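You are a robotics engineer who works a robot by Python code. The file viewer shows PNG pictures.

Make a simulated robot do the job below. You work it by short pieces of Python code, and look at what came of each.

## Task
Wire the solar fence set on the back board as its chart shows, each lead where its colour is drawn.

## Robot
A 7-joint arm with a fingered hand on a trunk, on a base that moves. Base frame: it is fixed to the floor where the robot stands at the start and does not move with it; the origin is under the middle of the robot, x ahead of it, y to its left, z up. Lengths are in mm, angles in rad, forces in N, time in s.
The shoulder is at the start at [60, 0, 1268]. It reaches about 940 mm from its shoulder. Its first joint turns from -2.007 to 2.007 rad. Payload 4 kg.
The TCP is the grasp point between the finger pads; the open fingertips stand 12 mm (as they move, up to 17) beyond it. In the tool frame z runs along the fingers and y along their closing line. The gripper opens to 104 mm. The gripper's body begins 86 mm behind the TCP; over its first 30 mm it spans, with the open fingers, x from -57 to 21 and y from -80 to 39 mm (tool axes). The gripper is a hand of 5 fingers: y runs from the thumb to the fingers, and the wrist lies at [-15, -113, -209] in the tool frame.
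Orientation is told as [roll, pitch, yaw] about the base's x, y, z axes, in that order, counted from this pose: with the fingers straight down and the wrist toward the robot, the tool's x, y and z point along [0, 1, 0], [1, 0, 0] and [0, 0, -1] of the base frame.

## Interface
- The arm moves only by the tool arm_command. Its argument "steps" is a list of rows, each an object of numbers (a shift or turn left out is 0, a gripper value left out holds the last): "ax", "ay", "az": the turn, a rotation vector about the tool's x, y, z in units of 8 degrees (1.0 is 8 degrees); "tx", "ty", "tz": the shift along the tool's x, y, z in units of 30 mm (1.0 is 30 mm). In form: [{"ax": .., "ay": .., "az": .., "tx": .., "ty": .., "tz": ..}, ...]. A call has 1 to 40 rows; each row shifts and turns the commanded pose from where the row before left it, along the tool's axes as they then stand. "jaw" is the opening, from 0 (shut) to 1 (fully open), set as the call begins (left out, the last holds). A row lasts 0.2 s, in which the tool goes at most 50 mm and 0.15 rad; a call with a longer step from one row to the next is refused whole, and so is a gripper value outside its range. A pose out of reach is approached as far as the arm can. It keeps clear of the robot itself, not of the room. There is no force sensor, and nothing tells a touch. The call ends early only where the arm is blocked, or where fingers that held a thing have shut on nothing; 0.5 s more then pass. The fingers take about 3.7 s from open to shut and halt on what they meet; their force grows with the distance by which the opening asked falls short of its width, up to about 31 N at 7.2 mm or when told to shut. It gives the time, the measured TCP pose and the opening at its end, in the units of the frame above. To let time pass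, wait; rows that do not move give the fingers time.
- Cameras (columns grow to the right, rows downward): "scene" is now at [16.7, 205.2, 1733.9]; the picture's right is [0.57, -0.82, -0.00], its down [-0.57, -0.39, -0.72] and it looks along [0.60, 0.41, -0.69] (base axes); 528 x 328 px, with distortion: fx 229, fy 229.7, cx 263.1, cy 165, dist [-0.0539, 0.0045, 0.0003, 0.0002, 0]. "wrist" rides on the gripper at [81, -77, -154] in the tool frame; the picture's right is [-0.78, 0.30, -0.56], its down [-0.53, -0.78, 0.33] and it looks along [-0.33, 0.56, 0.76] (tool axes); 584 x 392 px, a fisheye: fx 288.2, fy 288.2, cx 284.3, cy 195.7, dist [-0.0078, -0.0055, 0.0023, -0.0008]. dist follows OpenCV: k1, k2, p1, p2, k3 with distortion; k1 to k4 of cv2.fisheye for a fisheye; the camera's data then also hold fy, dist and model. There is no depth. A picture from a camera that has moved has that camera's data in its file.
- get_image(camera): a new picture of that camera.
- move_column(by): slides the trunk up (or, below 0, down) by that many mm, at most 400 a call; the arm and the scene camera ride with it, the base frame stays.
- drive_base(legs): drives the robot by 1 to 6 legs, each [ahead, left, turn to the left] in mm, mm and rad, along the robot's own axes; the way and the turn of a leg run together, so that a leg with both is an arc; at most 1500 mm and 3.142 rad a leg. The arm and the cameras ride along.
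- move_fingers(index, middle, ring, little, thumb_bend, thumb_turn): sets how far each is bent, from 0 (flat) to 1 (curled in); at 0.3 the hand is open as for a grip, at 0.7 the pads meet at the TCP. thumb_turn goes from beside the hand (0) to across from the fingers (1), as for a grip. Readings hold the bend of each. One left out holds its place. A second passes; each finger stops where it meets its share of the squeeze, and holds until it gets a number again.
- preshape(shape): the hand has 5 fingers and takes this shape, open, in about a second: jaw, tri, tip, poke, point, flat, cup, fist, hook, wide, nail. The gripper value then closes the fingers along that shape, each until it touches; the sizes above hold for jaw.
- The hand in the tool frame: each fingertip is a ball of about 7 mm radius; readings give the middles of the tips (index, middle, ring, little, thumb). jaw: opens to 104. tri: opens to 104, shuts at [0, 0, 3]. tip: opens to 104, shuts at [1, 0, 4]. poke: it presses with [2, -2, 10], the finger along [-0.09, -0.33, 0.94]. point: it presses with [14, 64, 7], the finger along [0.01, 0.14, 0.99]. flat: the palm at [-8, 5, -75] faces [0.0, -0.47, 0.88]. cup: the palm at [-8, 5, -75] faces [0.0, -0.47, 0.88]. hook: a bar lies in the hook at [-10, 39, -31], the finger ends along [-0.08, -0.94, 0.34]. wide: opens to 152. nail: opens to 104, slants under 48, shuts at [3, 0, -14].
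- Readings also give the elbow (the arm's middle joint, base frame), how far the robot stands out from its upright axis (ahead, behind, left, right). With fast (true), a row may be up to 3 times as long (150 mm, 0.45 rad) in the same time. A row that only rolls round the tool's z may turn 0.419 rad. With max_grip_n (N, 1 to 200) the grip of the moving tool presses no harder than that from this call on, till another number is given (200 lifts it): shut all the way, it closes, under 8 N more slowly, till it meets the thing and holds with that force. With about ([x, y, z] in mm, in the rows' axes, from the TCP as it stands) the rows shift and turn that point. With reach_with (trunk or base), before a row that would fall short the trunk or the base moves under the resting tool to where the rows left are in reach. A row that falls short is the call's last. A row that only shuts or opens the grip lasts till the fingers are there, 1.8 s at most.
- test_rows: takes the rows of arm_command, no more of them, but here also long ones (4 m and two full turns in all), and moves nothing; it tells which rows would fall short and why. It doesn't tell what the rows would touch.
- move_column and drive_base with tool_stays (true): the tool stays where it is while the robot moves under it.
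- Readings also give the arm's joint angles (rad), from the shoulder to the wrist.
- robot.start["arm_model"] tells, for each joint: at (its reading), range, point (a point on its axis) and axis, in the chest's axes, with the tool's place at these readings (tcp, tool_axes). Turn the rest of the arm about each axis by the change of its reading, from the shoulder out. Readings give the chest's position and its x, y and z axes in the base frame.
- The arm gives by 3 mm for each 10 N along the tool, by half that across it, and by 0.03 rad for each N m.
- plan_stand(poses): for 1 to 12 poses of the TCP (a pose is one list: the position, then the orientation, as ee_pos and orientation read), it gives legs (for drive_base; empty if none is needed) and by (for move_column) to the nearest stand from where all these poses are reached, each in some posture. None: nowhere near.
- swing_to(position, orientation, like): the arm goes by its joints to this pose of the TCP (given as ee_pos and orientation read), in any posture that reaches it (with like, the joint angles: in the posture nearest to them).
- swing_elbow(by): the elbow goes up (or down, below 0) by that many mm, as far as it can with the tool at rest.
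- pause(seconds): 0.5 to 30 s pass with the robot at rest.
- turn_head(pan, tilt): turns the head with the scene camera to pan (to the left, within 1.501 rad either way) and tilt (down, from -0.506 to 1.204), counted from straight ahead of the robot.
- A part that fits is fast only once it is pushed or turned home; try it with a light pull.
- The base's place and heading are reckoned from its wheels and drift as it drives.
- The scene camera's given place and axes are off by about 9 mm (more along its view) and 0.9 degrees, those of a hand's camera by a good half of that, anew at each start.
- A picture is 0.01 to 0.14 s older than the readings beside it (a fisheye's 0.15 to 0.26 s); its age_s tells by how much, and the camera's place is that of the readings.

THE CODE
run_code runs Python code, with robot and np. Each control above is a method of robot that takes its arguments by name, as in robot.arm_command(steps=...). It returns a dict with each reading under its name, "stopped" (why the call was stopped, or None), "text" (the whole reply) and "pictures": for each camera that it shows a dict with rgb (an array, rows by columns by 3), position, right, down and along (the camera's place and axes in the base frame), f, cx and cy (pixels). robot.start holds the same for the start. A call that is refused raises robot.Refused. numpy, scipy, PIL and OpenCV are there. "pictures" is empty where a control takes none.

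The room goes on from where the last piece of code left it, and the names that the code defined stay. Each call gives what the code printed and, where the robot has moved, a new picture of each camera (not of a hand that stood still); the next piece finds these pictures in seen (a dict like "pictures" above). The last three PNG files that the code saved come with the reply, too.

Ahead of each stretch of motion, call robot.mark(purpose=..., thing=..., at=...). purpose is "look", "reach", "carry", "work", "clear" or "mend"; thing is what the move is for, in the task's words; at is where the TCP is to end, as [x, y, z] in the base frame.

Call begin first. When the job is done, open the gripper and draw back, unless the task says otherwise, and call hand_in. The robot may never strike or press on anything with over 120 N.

Request:
begin()

```text
The code runs in /workdir/runs/start0.
t: 0.0
ee_pos: [445.9, -153.7, 1244.6]
orientation: [0.001, -0.001, 0.001]
finger_gap: 103.7
shape: jaw
bend: [0.3, 0.3, 0.3, 0.3, 0.3, 0.97]
fingertips: [[5.5, 58.3, 2.8], [-11.3, 59.4, 4.1], [-27.7, 58.8, 0.0], [-43.2, 57.3, -18.1], [0.3, -58.5, 2.3]]
joint angles: [0.499, 0.028, -0.058, 2.025, 0.595, 0.606, -0.969]
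elbow: [70.0, -5.2, 1616.6]
trunk travel left (down, up): [-848.0, 142.0]
robot x, y, heading: [1.6, 3.2, -0.002]
stands out: [522.0, 276.0, 282.0, 276.0]
chest position: [1.7, 0.3, 1268.0]
chest axes: [[1.0, 0.0, -0.0007], [0.0, 1.0, -0.0003], [0.0007, 0.0003, 1.0]]
head pan, tilt: [0.602, 0.761]
at 0 s; pictures: scene, wrist
```

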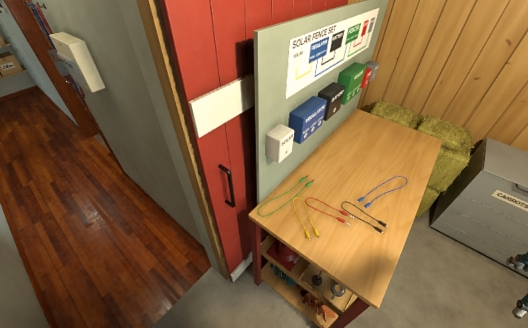

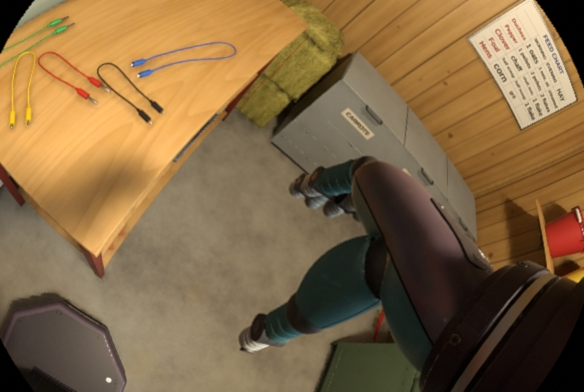

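```python
import json, cv2
from PIL import Image
print(robot.start.keys())
print(robot.start["arm_model"])
for k,v in robot.start["pictures"].items():
    print(k,{a:b for a,b in v.items() if a!='rgb'})
print([m for m in dir(robot) if not m.startswith('_')])
def save(rgb,name,scale=3,crop=None):
    a=np.asarray(rgb)
    if crop: a=a[crop[1]:crop[3],crop[0]:crop[2]]
    Image.fromarray(a.astype(np.uint8)).resize((int(a.shape[1]*scale),int(a.shape[0]*scale)),Image.LANCZOS).save(name)
P0=robot.start["pictures"]
save(P0['scene']['rgb'],'s.png',3)
save(P0['scene']['rgb'],'s2.png',7,(240,0,440,180))
save(P0['wrist']['rgb'],'w.png',4,(0,0,320,280))
```

```text
dict_keys(['stopped', 'text', 't', 'ee_pos', 'orientation', 'finger_gap', 'shape', 'bend', 'fingertips', 'joint angles', 'elbow', 'trunk travel left (down, up)', 'robot x, y, heading', 'stands out', 'chest position', 'chest axes', 'head pan, tilt', 'pictures', 'arm_model'])
{'at': [0.49934, 0.0281, -0.05725, 2.02423, 0.59568, 0.60511, -0.96883], 'range': [[-1.95477, 1.95477], [-0.31416, 2.70526], [-2.56563, 2.56563], [0.03491, 2.6529], [-2.86234, 2.86234], [-2.00713, 2.00713], [-3.00197, 3.00197]], 'point': [[59.2, -0.3, -99.8], [59.1, -0.4, 0.2], [61.6, -1.8, 105.1], [67.5, -5.2, 350.0], [151.8, -57.7, 298.2], [330.8, -169.2, 188.1], [373.0, -169.2, 132.2]], 'axis': [[0.0007, 0.0003, -1.0], [0.4789, 0.8779, 0.0006], [0.0239, -0.0137, 0.9996], [0.5283, 0.849, -0.001], [0.7525, -0.4688, -0.4626], [0.658, 0.5661, 0.4966], [0.6023, 0.0002, -0.7983]], 'slides': [False, False, False, False, False, False, False], 'tcp': [444.4, -154.2, -21.1], 'tool_axes': [[0.0, 1.0, 0.0003], [1.0, 0.0, 0.0006], [0.0006, 0.0003, -1.0]]}
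scene {'position': array([  16.7,  205.2, 1733.9]), 'right': array([ 5.665e-01, -8.241e-01, -2.000e-04]), 'down': array([-0.5689, -0.3909, -0.7236]), 'along': array([ 0.5962,  0.41  , -0.6903]), 'f': 229.0, 'cx': 263.1, 'cy': 165.0, 'fy': 229.7, 'dist': array([-0.0539,  0.0045,  0.0003,  0.0002,  0.    ]), 'model': 'radial', 'age_s': 0.067}
wrist {'position': array([ 367.7,  -73.2, 1400.6]), 'right': array([ 0.296 , -0.7762,  0.5568]), 'down': array([-0.7764, -0.535 , -0.333 ]), 'along': array([ 0.5564, -0.3337, -0.761 ]), 'f': 288.2, 'cx': 284.3, 'cy': 195.7, 'fy': 288.2, 'dist': array([-0.0078, -0.0055,  0.0023, -0.0008]), 'model': 'fisheye', 'age_s': 0.184}
['Refused', 'start']
at 0 s; pictures: s.png, s2.png, w.png
```

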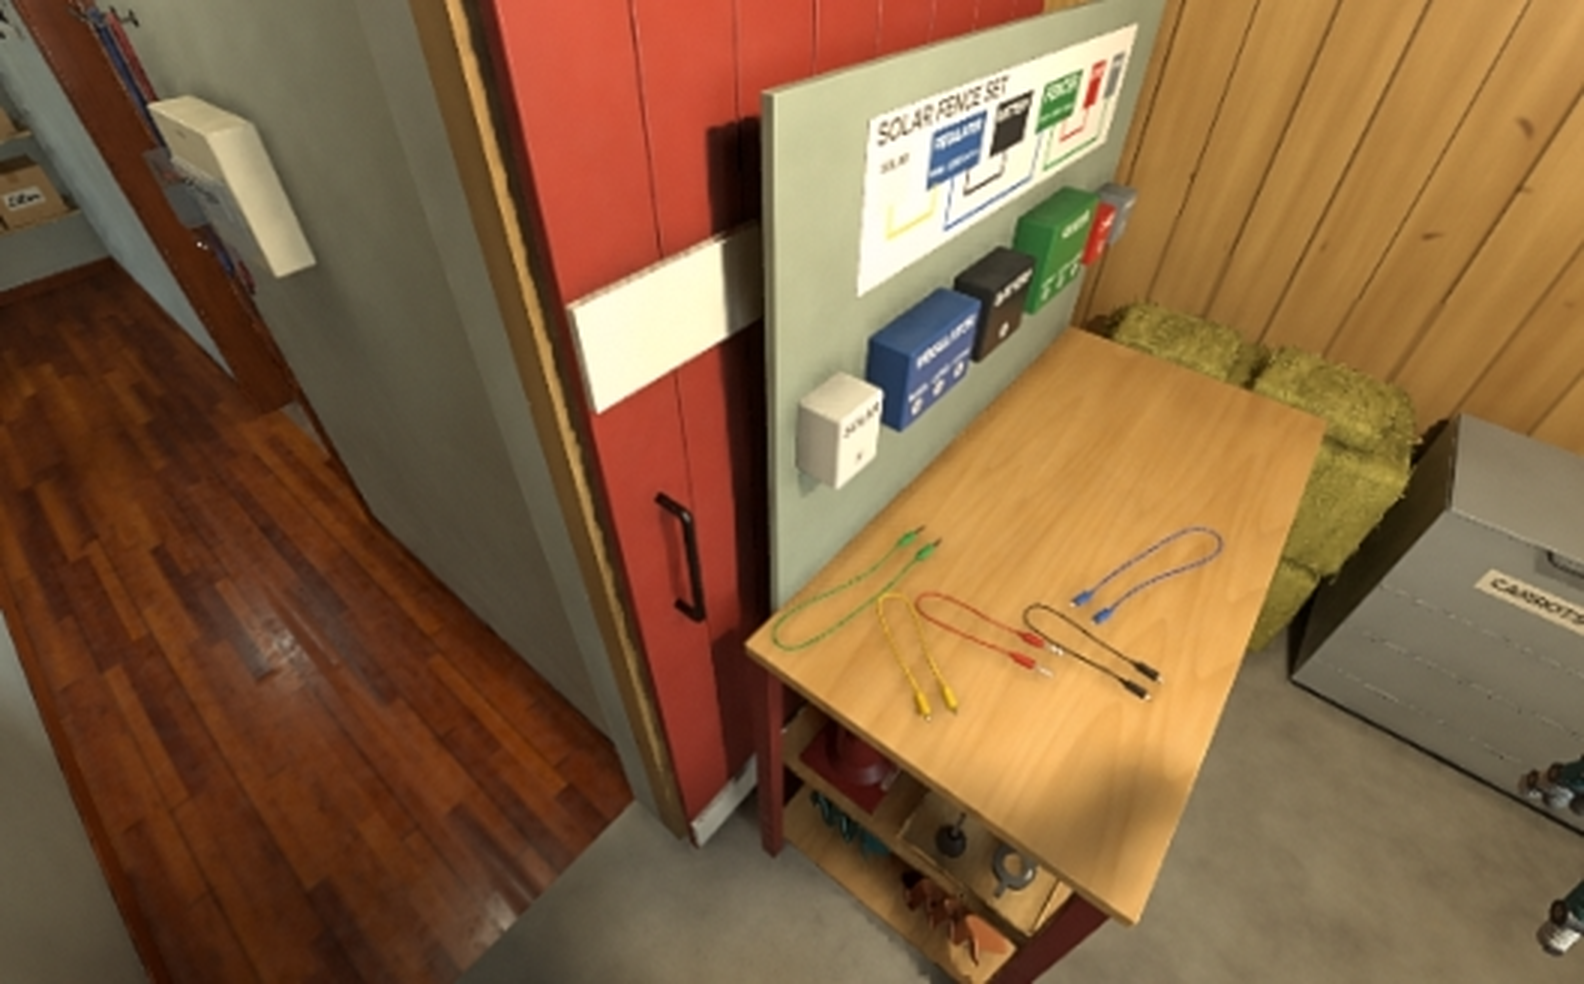

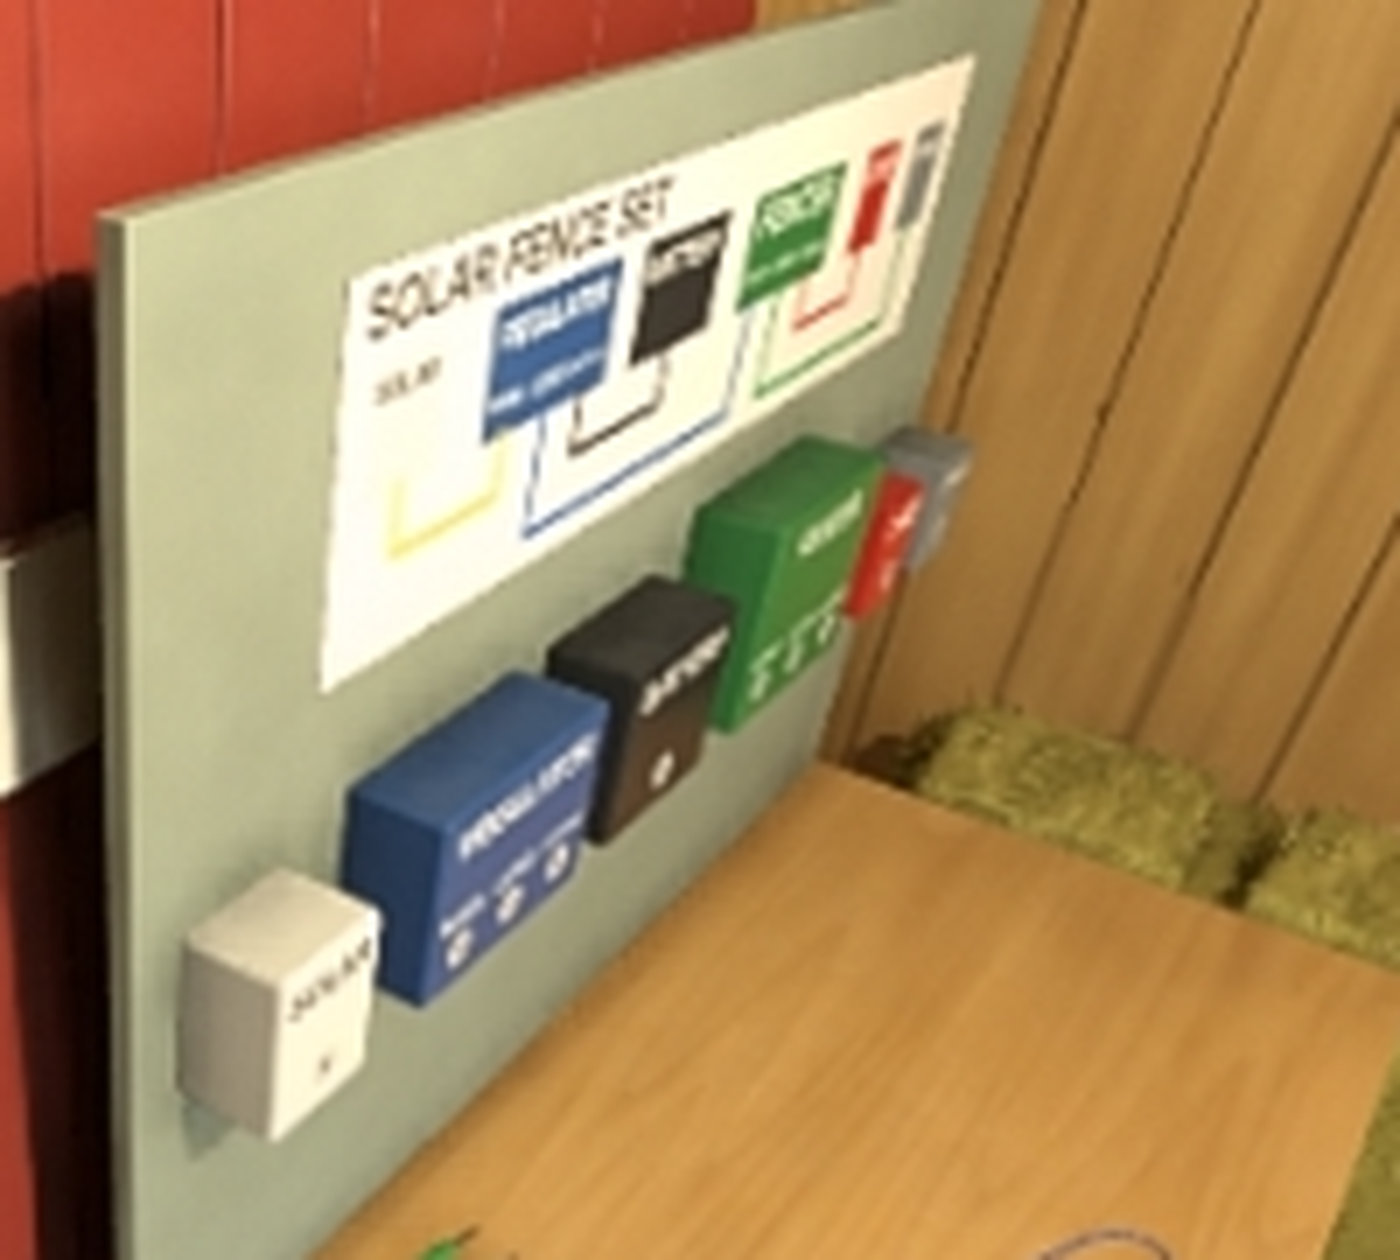

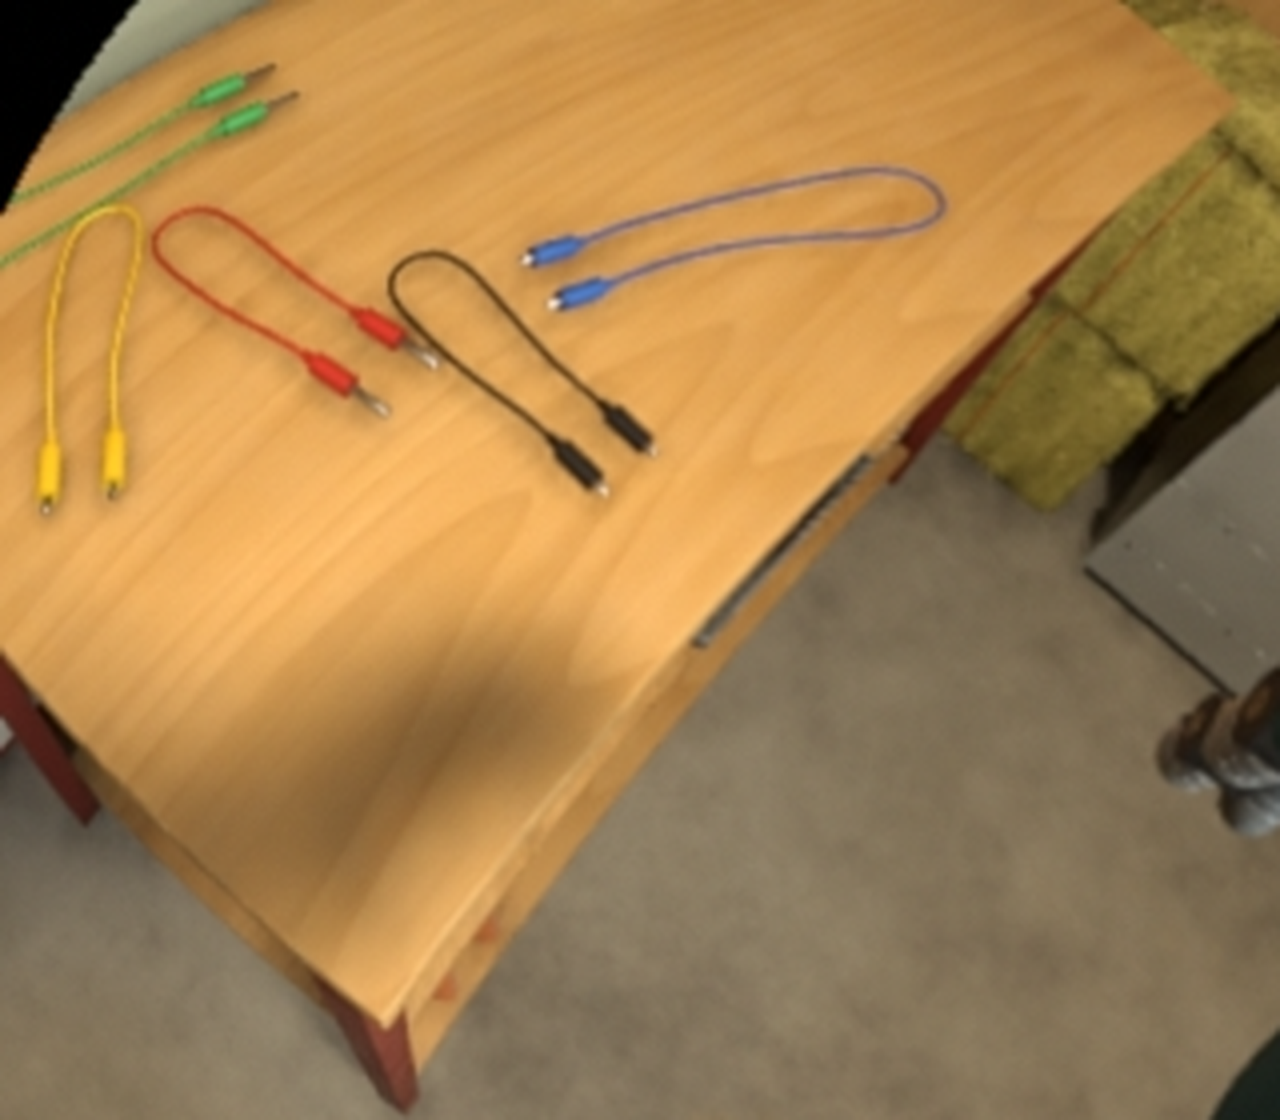

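```python
from scipy.spatial.transform import Rotation as Rot
np.set_printoptions(precision=3,suppress=True,linewidth=160)
def K(c): return np.array([[c['f'],0,c['cx']],[0,c.get('fy',c['f']),c['cy']],[0,0,1.]])
def Rc(c): return np.array([c['right'],c['down'],c['along']],float).T
def raycam(c,uv):
    uv=np.array(uv,float).reshape(-1,2)
    if c['model']=='fisheye':
        x=(uv[:,0]-c['cx'])/c['f']; y=(uv[:,1]-c['cy'])/c['fy']
        td=np.hypot(x,y); th=td.copy(); k=c['dist']
        for _ in range(20):
            th=td/(1+k[0]*th**2+k[1]*th**4+k[2]*th**6+k[3]*th**8)
        s=np.sin(th)/np.maximum(td,1e-9)
        d=np.stack([x*s,y*s,np.cos(th)],1)
    else:
        p=cv2.undistortPointsIter(uv.reshape(-1,1,2),K(c),np.array(c['dist']),None,None,(3,50,1e-9)).reshape(-1,2)
        d=np.c_[p,np.ones(len(p))]; d/=np.linalg.norm(d,axis=1)[:,None]
    return d
def ray(c,uv):
    d=raycam(c,uv)@Rc(c).T
    return d[0] if np.ndim(uv)==1 else d
def projcam(c,X):
    X=np.array(X,float).reshape(-1,3)
    if c['model']=='fisheye':
        r=np.hypot(X[:,0],X[:,1]); th=np.arctan2(r,X[:,2]); k=c['dist']
        td=th*(1+k[0]*th**2+k[1]*th**4+k[2]*th**6+k[3]*th**8)
        s=td/np.maximum(r,1e-9)
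        return np.stack([c['cx']+c['f']*X[:,0]*s,c['cy']+c['fy']*X[:,1]*s],1)
    return cv2.projectPoints(X,np.zeros(3),np.zeros(3),K(c),np.array(c['dist']))[0].reshape(-1,2)
def proj(c,P):
    X=(np.array(P,float).reshape(-1,3)-c['position'])@Rc(c)
    p=projcam(c,X)
    return p[0] if np.ndim(P)==1 else p
def onplane(c,uv,z=None,n=(0,0,1),p0=None):
    n=np.array(n,float)
    if p0 is None: p0=np.array([0,0,z])
    d=ray(c,uv); o=np.array(c['position'])
    t=((p0-o)@n)/(d@n)
    return o+d*(t[:,None] if np.ndim(t) else t)
def tri(obs):
    A=np.zeros((3,3));b=np.zeros(3)
    for c,uv in obs:
        d=ray(c,uv);M=np.eye(3)-np.outer(d,d);A+=M;b+=M@np.array(c['position'])
    P=np.linalg.solve(A,b)
    return P,[float(np.linalg.norm(proj(c,P)-uv)) for c,uv in obs]
S=P0['scene'];W=P0['wrist']
def us(x,y,s,o=(0,0)): return np.array([(x+.5)/s-.5+o[0],(y+.5)/s-.5+o[1]])
pairs={'near corner':((1138,920),(388,1020)),'far corner':((1327,422),(1233,103)),
'y1':((923,703),(50,472)),'y2':((949,698),(114,457)),'r1':((1023,660),(332,374)),'r2':((1033,639),(380,327)),
'k1':((1135,688),(579,465)),'k2':((1147,672),(628,427)),'b1':((1084,598),(556,251)),'b2':((1103,615),(582,293)),'g1':((908,539),(221,90)),'g2':((926,552),(243,119))}
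for k,(a,b) in pairs.items():
    print(k,tri([(S,us(*a,3)),(W,us(*b,4))]))
```

```text
near corner (array([430.101,  -8.497, 831.868]), [0.9713841483214705, 1.5975422169175395])
far corner (array([1760.733, -127.876,  787.408]), [0.8012455260632052, 1.0020392064661752])
y1 (array([544.587, 335.432, 834.051]), [0.20715677719734657, 0.39168319883211905])
y2 (array([575.095, 308.153, 832.54 ]), [0.09072971863545995, 0.14988749549493227])
r1 (array([701.755, 241.754, 827.025]), [0.1203168995807251, 0.2043425816291998])
r2 (array([746.782, 242.681, 828.136]), [0.12265309835581803, 0.20569823960605518])
k1 (array([753.695,  81.418, 820.33 ]), [0.31800599270828606, 0.5868477558482643])
k2 (array([794.712,  73.582, 820.407]), [0.1708225631532551, 0.2911475144548284])
b1 (array([877.73 , 200.483, 823.97 ]), [0.11663170511770608, 0.18588547238479947])
b2 (array([861.291, 163.165, 822.983]), [0.13735545294226562, 0.22056345777575806])
g1 (array([827.602, 506.424, 828.911]), [0.22252716594453897, 0.4552437201171253])
g2 (array([817.781, 465.733, 828.529]), [0.1813506804865457, 0.37188136186549525])
at 0 s; pictures: none, as the robot has not moved
```

```python
def topview(c,z,xr,yr,res,grid=100):
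    xs=np.arange(xr[0],xr[1],res); ys=np.arange(yr[1],yr[0],-res)
    X,Y=np.meshgrid(xs,ys); P=np.stack([X.ravel(),Y.ravel(),np.full(X.size,z)],1)
    Xc=(P-c['position'])@Rc(c)
    uv=projcam(c,Xc).astype(np.float32)
    ang=np.arctan2(np.hypot(Xc[:,0],Xc[:,1]),Xc[:,2])
    uv[ang>(1.3 if c['model']=='fisheye' else 1.05)]=-10
    im=cv2.remap(np.asarray(c['rgb']),uv[:,0].reshape(X.shape),uv[:,1].reshape(X.shape),cv2.INTER_CUBIC)
    im=np.ascontiguousarray(im)
    if grid:
        for x in range(int(np.ceil(xr[0]/grid)*grid),int(xr[1]),grid):
            u=int((x-xr[0])/res); cv2.line(im,(u,0),(u,im.shape[0]),(255,255,255),1); cv2.putText(im,str(x),(u+2,12),0,.4,(0,255,255),1)
        for y in range(int(np.ceil(yr[0]/grid)*grid),int(yr[1]),grid):
            v=int((yr[1]-y)/res); cv2.line(im,(0,v),(im.shape[1],v),(255,255,255),1); cv2.putText(im,str(y),(2,v-2),0,.4,(0,255,255),1)
    return im
Image.fromarray(topview(S,820,(200,2000),(-400,900),1.6)).save('t1.png')
Image.fromarray(topview(W,0,(-600,2400),(-2000,900),3,200)).save('t2.png')
for p in [(1138,920),(1327,422),(746,646),(1070,325),(778,610)]:
    print(onplane(S,us(*p,3),820))
```

```text
[438.018  -9.578 820.   ]
[1691.084 -113.334  820.   ]
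[485.829 612.454 820.   ]
[1764.69   508.159  820.   ]
[571.468 611.322 820.   ]
at 0 s; pictures: t1.png, t2.png
```

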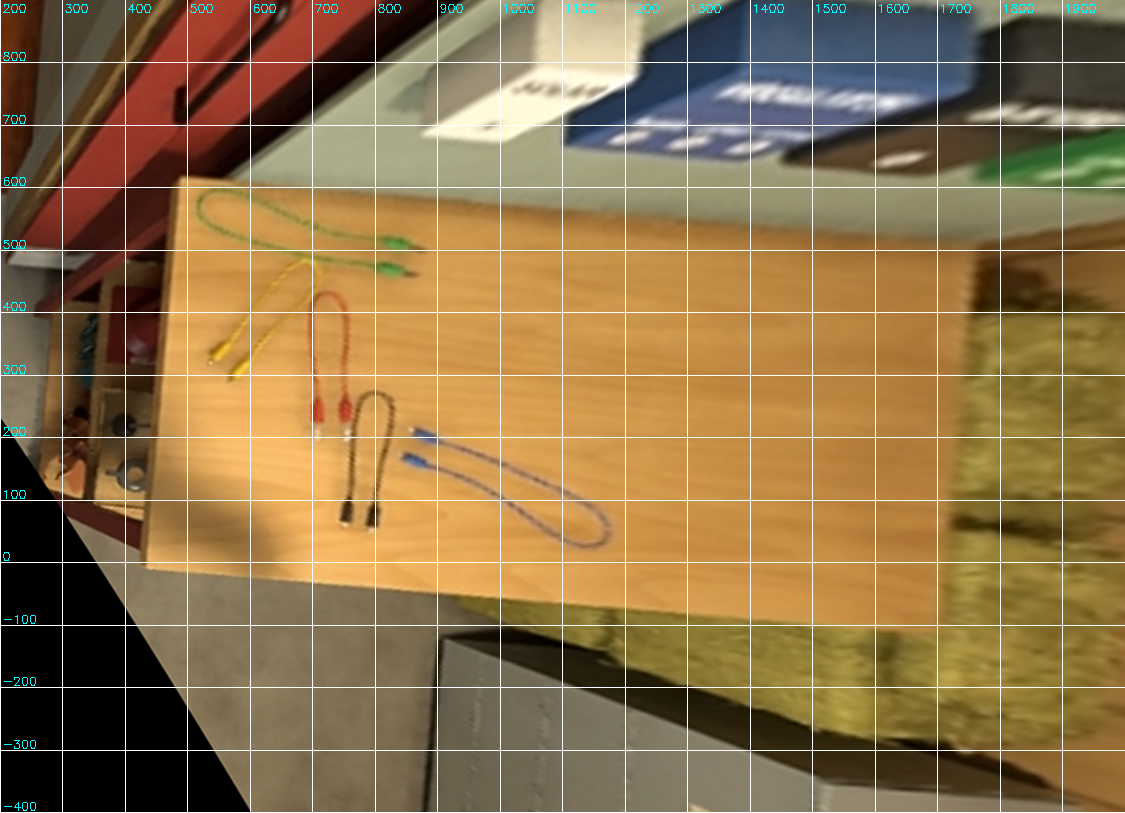

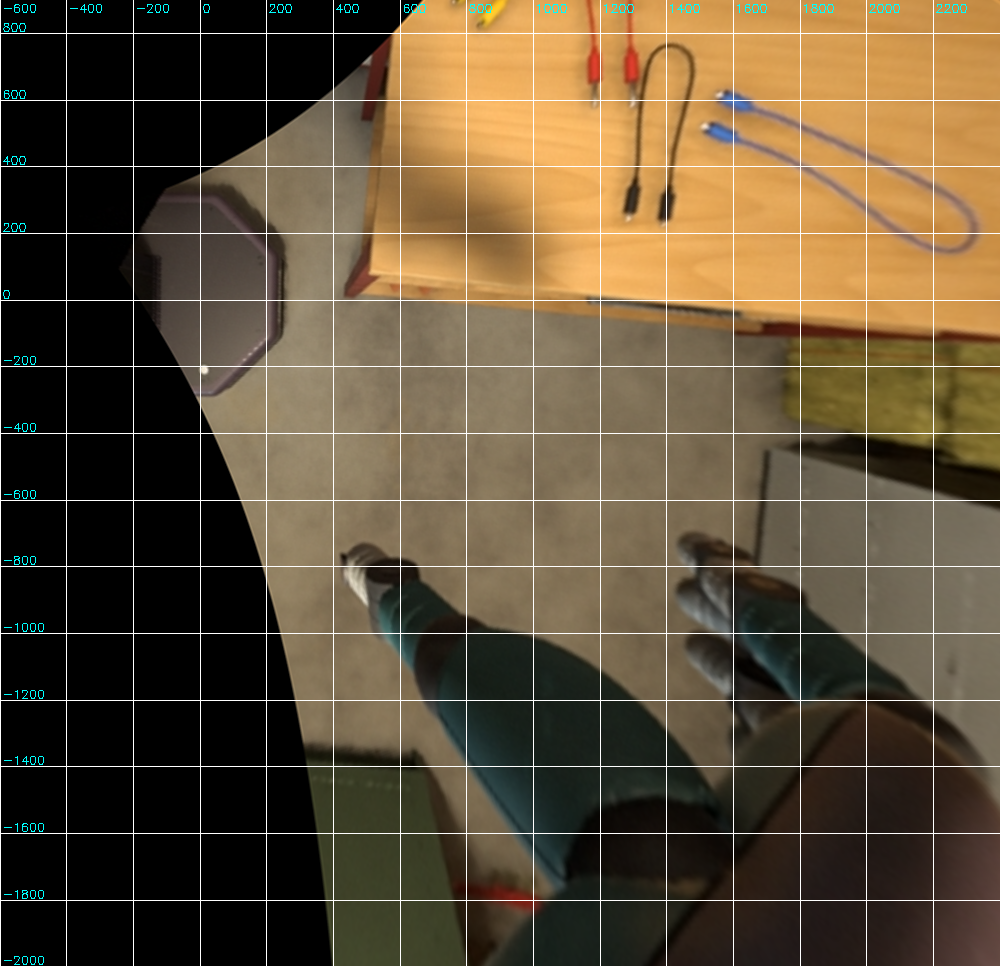

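```python
AM=robot.start['arm_model']
q_at=np.array(AM['at']);QR=np.array(AM['range']);PT=np.array(AM['point'],float);AX=np.array(AM['axis'],float);AX/=np.linalg.norm(AX,axis=1)[:,None]
R00=np.array([[0,1,0],[1,0,0],[0,0,-1.]]).T
def orth(M):
    u,_,v=np.linalg.svd(M);return u@v
Rt0=orth(np.array(AM['tool_axes']).T);tcp0=np.array(AM['tcp'])
def rodr(a,t):
    x,y,z=a;Kx=np.array([[0,-z,y],[z,0,-x],[-y,x,0]]);return np.eye(3)+np.sin(t)*Kx+(1-np.cos(t))*Kx@Kx
def fk(q,full=False):
    R=np.eye(3);t=np.zeros(3);pts=[];axs=[]
    for i in range(7):
        pts.append(R@PT[i]+t);axs.append(R@AX[i])
        Ri=rodr(AX[i],q[i]-q_at[i]);t=R@(PT[i]-Ri@PT[i])+t;R=R@Ri
    p=R@tcp0+t
    return (p,R@Rt0,np.array(pts),np.array(axs)) if full else (p,R@Rt0)
def ori2R(o): return Rot.from_euler('xyz',o).as_matrix()@R00
def R2ori(R): return Rot.from_matrix(R@R00.T).as_euler('xyz')
print(fk(np.zeros(7),True))
ang=np.arctan2(-104,1253);ex=np.array([np.cos(ang),np.sin(ang),0]);ey=np.array([-np.sin(ang),np.cos(ang),0]);ez=np.array([0,0,1.])
pb=np.array([571,608,820.])
print('board top-left',onplane(S,us(775,95,3),n=ey,p0=pb))
for nm,back,front in [('solar',(187,940),(275,988)),('reg',(348,797),(430,828)),('bat',(549,652),(627,682)),('fen',(696,510),(770,537))]:
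    B=onplane(S,us(*back,7,(240,0)),n=ey,p0=pb);F=onplane(S,us(*front,7,(240,0)),B[2]);print(nm,B,F,(B-F)@ey,(B-F)@ex)
for p in [(323,1063),(460,948),(511,903),(556,863),(663,769),(760,683),(795,655),(828,628),(887,575),(940,525)]:
    print(onplane(S,us(*p,7,(240,0)),n=ey,p0=pb-70*ey))
```

```text
(array([ 93.78 ,  14.297, 935.495]), array([[ 0.   , -0.799,  0.601],
       [ 1.   , -0.   , -0.   ],
       [ 0.   ,  0.601,  0.799]]), array([[ 59.2  ,  -0.3  , -99.8  ],
       [ 59.137,  -0.406,   0.2  ],
       [ 59.03 ,  -0.406, 105.139],
       [ 58.899,  -0.489, 350.134],
       [ 58.789,  -0.505, 462.142],
       [ 58.645,  -0.593, 700.04 ],
       [ 58.569,  -0.607, 770.08 ]]), array([[ 0.001,  0.   , -1.   ],
       [ 0.   ,  1.   ,  0.   ],
       [-0.001, -0.   ,  1.   ],
       [ 0.   ,  1.   ,  0.   ],
       [-0.001, -0.   ,  1.   ],
       [ 0.   ,  1.   ,  0.   ],
       [-0.001, -0.   ,  1.   ]]))
board top-left [ 577.364  607.472 1574.928]
solar [ 618.461  604.061 1210.941] [ 609.259  541.447 1210.941] 63.159954991667405 3.991722867703645
reg [ 772.03   591.314 1229.374] [ 769.448  534.853 1229.374] 56.48175842040262 -2.0964896344770376
bat [1015.276  571.125 1230.517] [1005.344  509.885 1230.517] 61.85108578873467 4.832692056486806
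fen [1229.306  553.36  1264.958] [1213.351  490.593 1264.958] 63.87175476546835 10.708924992998089
[ 652.11   531.027 1133.962]
[ 802.93   518.509 1129.99 ]
[ 866.373  513.243 1130.339]
[ 926.276  508.271 1130.947]
[1086.914  494.938 1131.387]
[1259.028  480.652 1132.722]
[1331.147  474.666 1129.703]
[1403.554  468.657 1127.383]
[1541.428  457.213 1128.928]
[1677.652  445.906 1133.715]
at 0 s; pictures: none, as the robot has not moved
```

```python
def arc_leg(cur,tgt):
    dx=np.array(tgt[:2])-np.array(cur[:2]);h=cur[2];th=tgt[2]-h
    d=np.array([[np.cos(h),np.sin(h)],[-np.sin(h),np.cos(h)]])@dx
    if abs(th)>1e-4:
        V=np.array([[np.sin(th),-(1-np.cos(th))],[1-np.cos(th),np.sin(th)]])/th
        d=np.linalg.solve(V,d)
    return [float(d[0]),float(d[1]),float(th)]
leg=arc_leg(robot.start['robot x, y, heading'],(838,-394,1.488));print(leg)
robot.mark(purpose='reach',thing='leads on the table in front of the back board',at=[1028,38,1245])
r=robot.drive_base(legs=[leg]);print(r['text'])
PA=r['pictures']
robot.mark(purpose='look',thing='chart and sockets on the back board',at=list(r['ee_pos']))
r=robot.turn_head(pan=-0.25,tilt=0.72);print(r['text'])
PB=r['pictures']
save(PB['scene']['rgb'],'s.png',3)
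```

```text
[381.5860660044186, -943.2001454185714, 1.49]
t: 5.4
ee_pos: [1020.4, 42.6, 1246.2]
orientation: [0.0, 0.003, 1.478]
finger_gap: 103.7
shape: jaw
bend: [0.3, 0.3, 0.3, 0.3, 0.3, 0.97]
fingertips: [[5.5, 58.3, 2.8], [-11.3, 59.4, 4.1], [-27.7, 58.8, 0.0], [-43.2, 57.3, -18.1], [0.3, -58.5, 2.3]]
joint angles: [0.499, 0.028, -0.058, 2.023, 0.593, 0.606, -0.967]
elbow: [835.4, -321.4, 1618.4]
trunk travel left (down, up): [-848.0, 142.0]
robot x, y, heading: [827.6, -388.1, 1.474]
stands out: [522.0, 276.0, 283.0, 276.0]
chest position: [825.9, -386.2, 1268.0]
chest axes: [[0.0927, 0.9957, -0.0006], [-0.9957, 0.0927, -0.0006], [-0.0005, 0.0007, 1.0]]
head pan, tilt: [0.602, 0.761]
cut short: leg 1
t: 6.9
ee_pos: [1020.9, 42.6, 1246.1]
orientation: [0.0, 0.003, 1.478]
finger_gap: 103.7
shape: jaw
bend: [0.3, 0.3, 0.3, 0.3, 0.3, 0.97]
fingertips: [[5.5, 58.3, 2.8], [-11.3, 59.4, 4.1], [-27.7, 58.8, 0.0], [-43.2, 57.3, -18.1], [0.3, -58.5, 2.3]]
joint angles: [0.499, 0.028, -0.058, 2.023, 0.593, 0.606, -0.967]
elbow: [836.7, -319.6, 1618.8]
trunk travel left (down, up): [-848.0, 142.0]
robot x, y, heading: [827.7, -388.1, 1.474]
stands out: [522.0, 276.0, 276.0, 276.0]
chest position: [826.4, -386.1, 1268.0]
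chest axes: [[0.0928, 0.9957, -0.0007], [-0.9957, 0.0928, -0.0002], [-0.0002, 0.0007, 1.0]]
head pan, tilt: [-0.248, 0.721]
Traceback (most recent call last):
  File "code5", line 16, in <module>
    save(PB['scene']['rgb'],'s.png',3)
         ~~^^^^^^^^^
KeyError: 'scene'
at 7 s; pictures: scene, wrist
```

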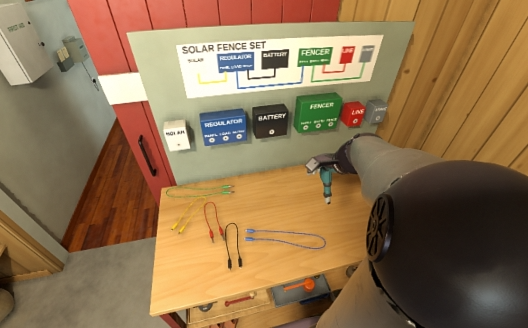

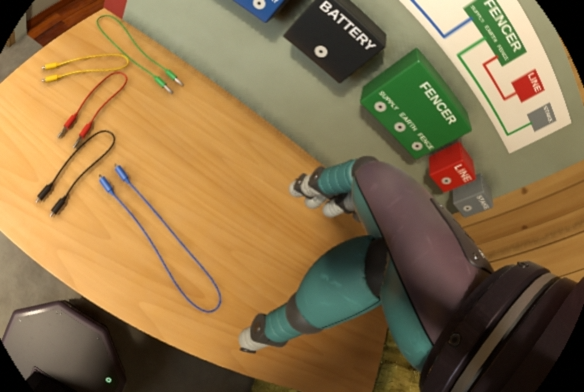

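```python
def grab(cam,n=4):
    rs=[robot.get_image(camera=cam) for _ in range(n)]
    c=dict(rs[-1]['pictures'][cam]);c['rgb']=np.mean([x['pictures'][cam]['rgb'].astype(np.float32) for x in rs],0).round().astype(np.uint8)
    c['rd']={k:v for k,v in rs[-1].items() if k not in('pictures','text')}
    return c
S1=grab('scene');W1=grab('wrist')
print(S1['rd']);print({k:v for k,v in S1.items() if k not in('rgb','rd')})
save(S1['rgb'],'s.png',6,(150,30,400,160))
save(S1['rgb'],'s2.png',6,(140,130,400,328))
save(W1['rgb'],'w.png',4,(230,0,584,230))
```

```text
{'stopped': None, 'taken': ''}
{'position': array([ 699.9, -342.7, 1737.7]), 'right': array([ 0.942, -0.335,  0.   ]), 'down': array([-0.221, -0.622, -0.751]), 'along': array([ 0.252,  0.708, -0.66 ]), 'f': 229.0, 'cx': 263.1, 'cy': 165.0, 'fy': 229.7, 'dist': array([-0.054,  0.004,  0.   ,  0.   ,  0.   ]), 'model': 'radial', 'age_s': 0.077}
at 7 s; pictures: s.png, s2.png, w.png
```

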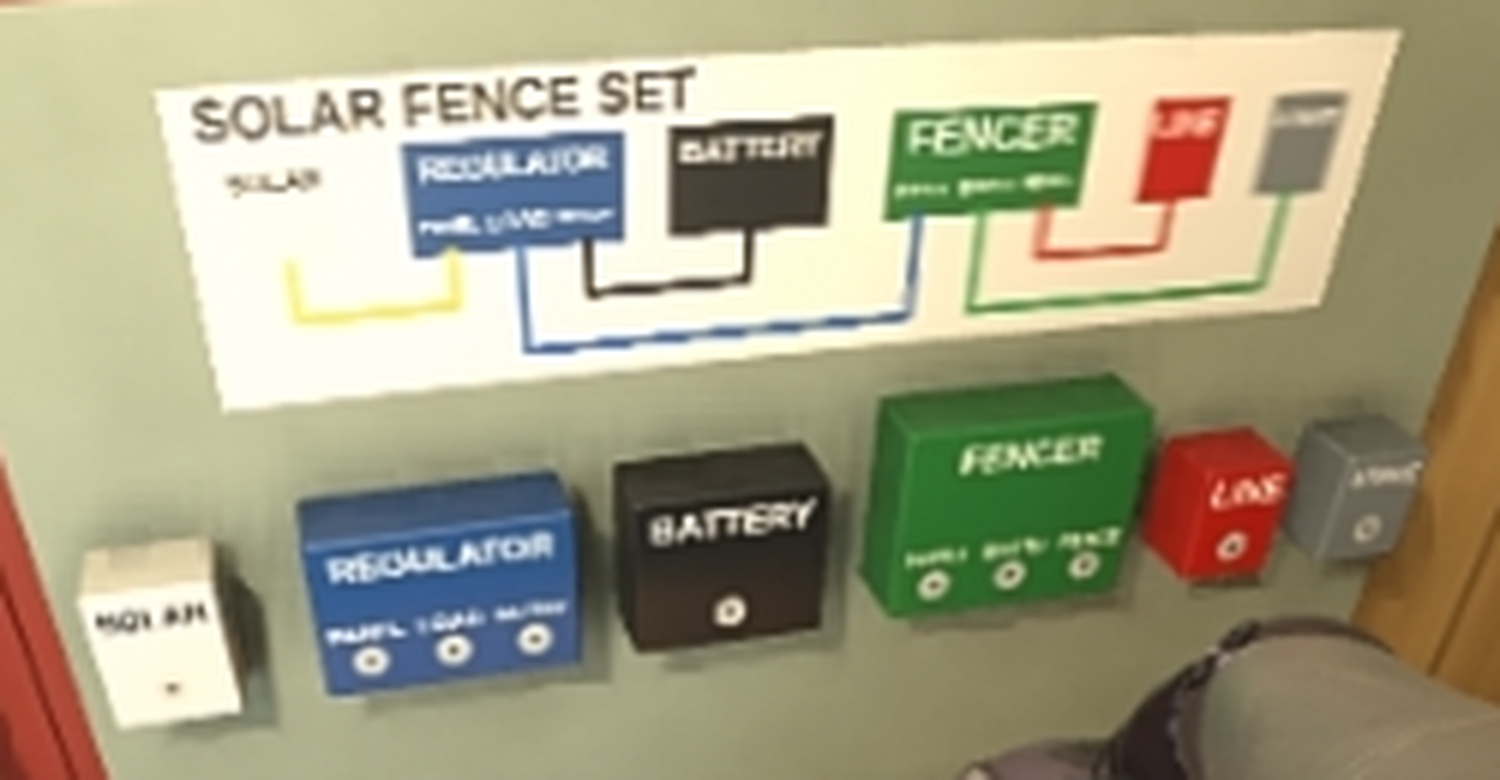

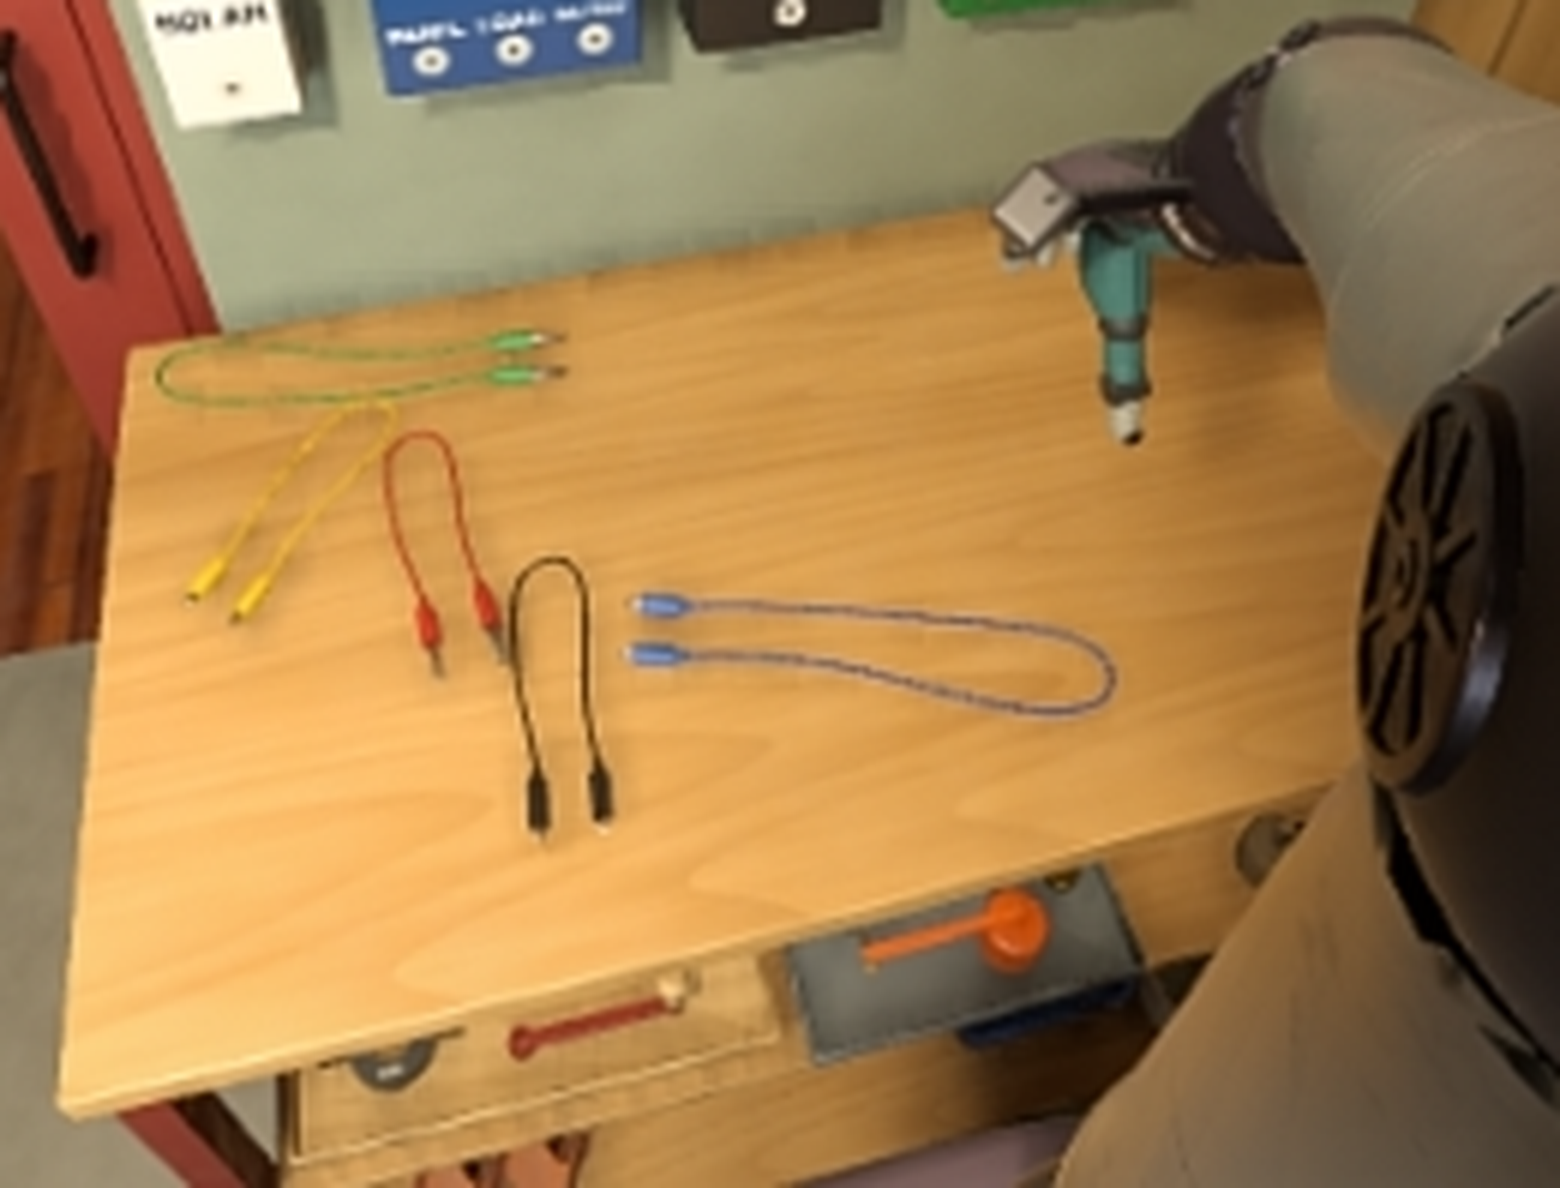

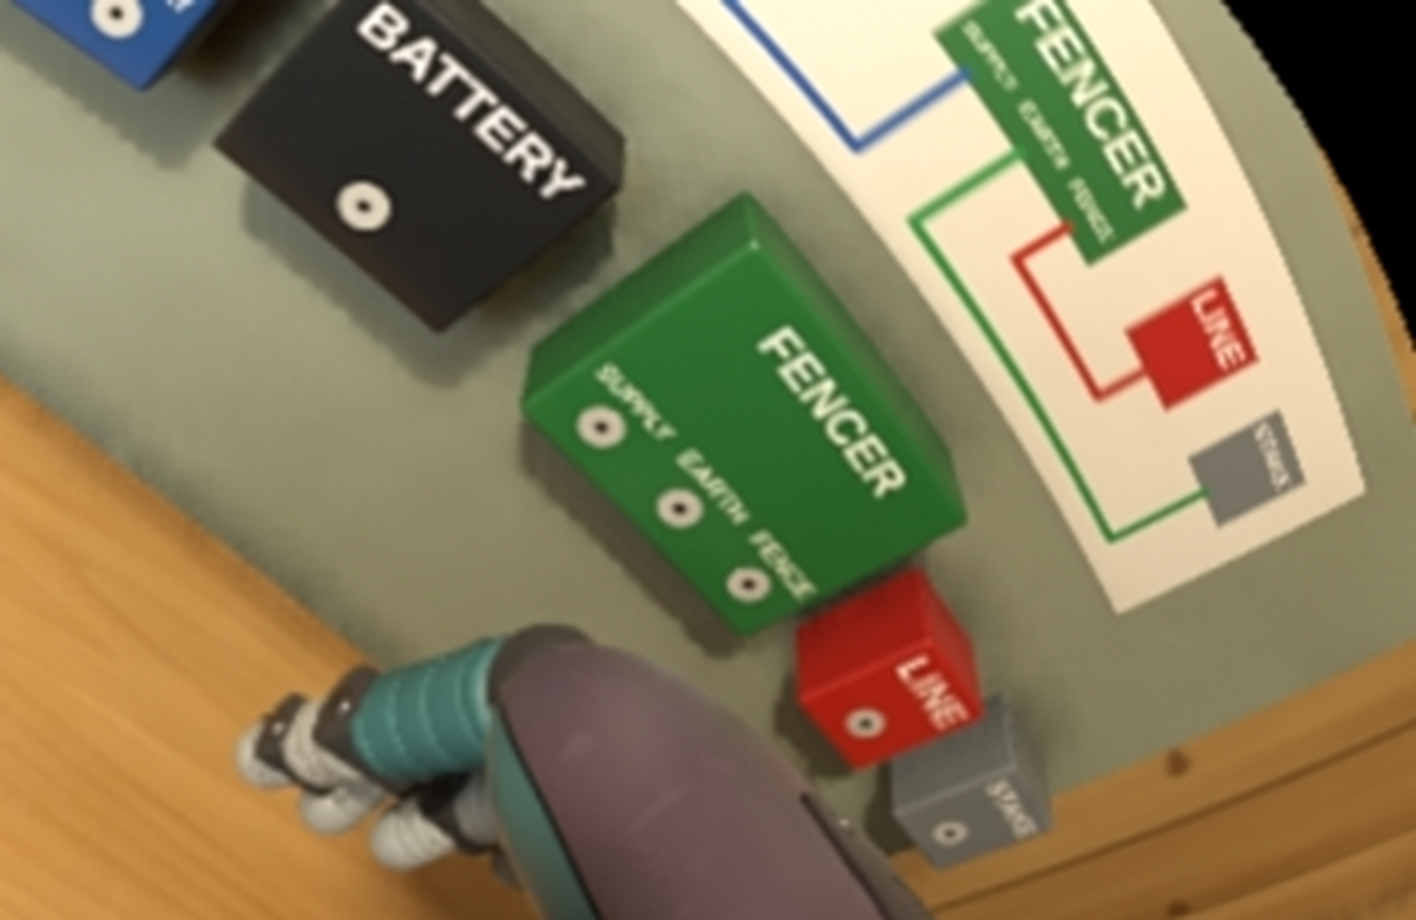

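```python
print(PA.keys())
R1=r
save(W1['rgb'],'w.png',6,(20,0,240,230))
save(W1['rgb'],'w2.png',4,(0,200,300,392))
a=robot.get_image(camera='wrist')['pictures']['wrist']['rgb'].astype(float);b=robot.get_image(camera='wrist')['pictures']['wrist']['rgb'].astype(float)
print(np.std(a-b))
```

```text
dict_keys([])
2.0142256469508317
at 7 s; pictures: w.png, w2.png
```

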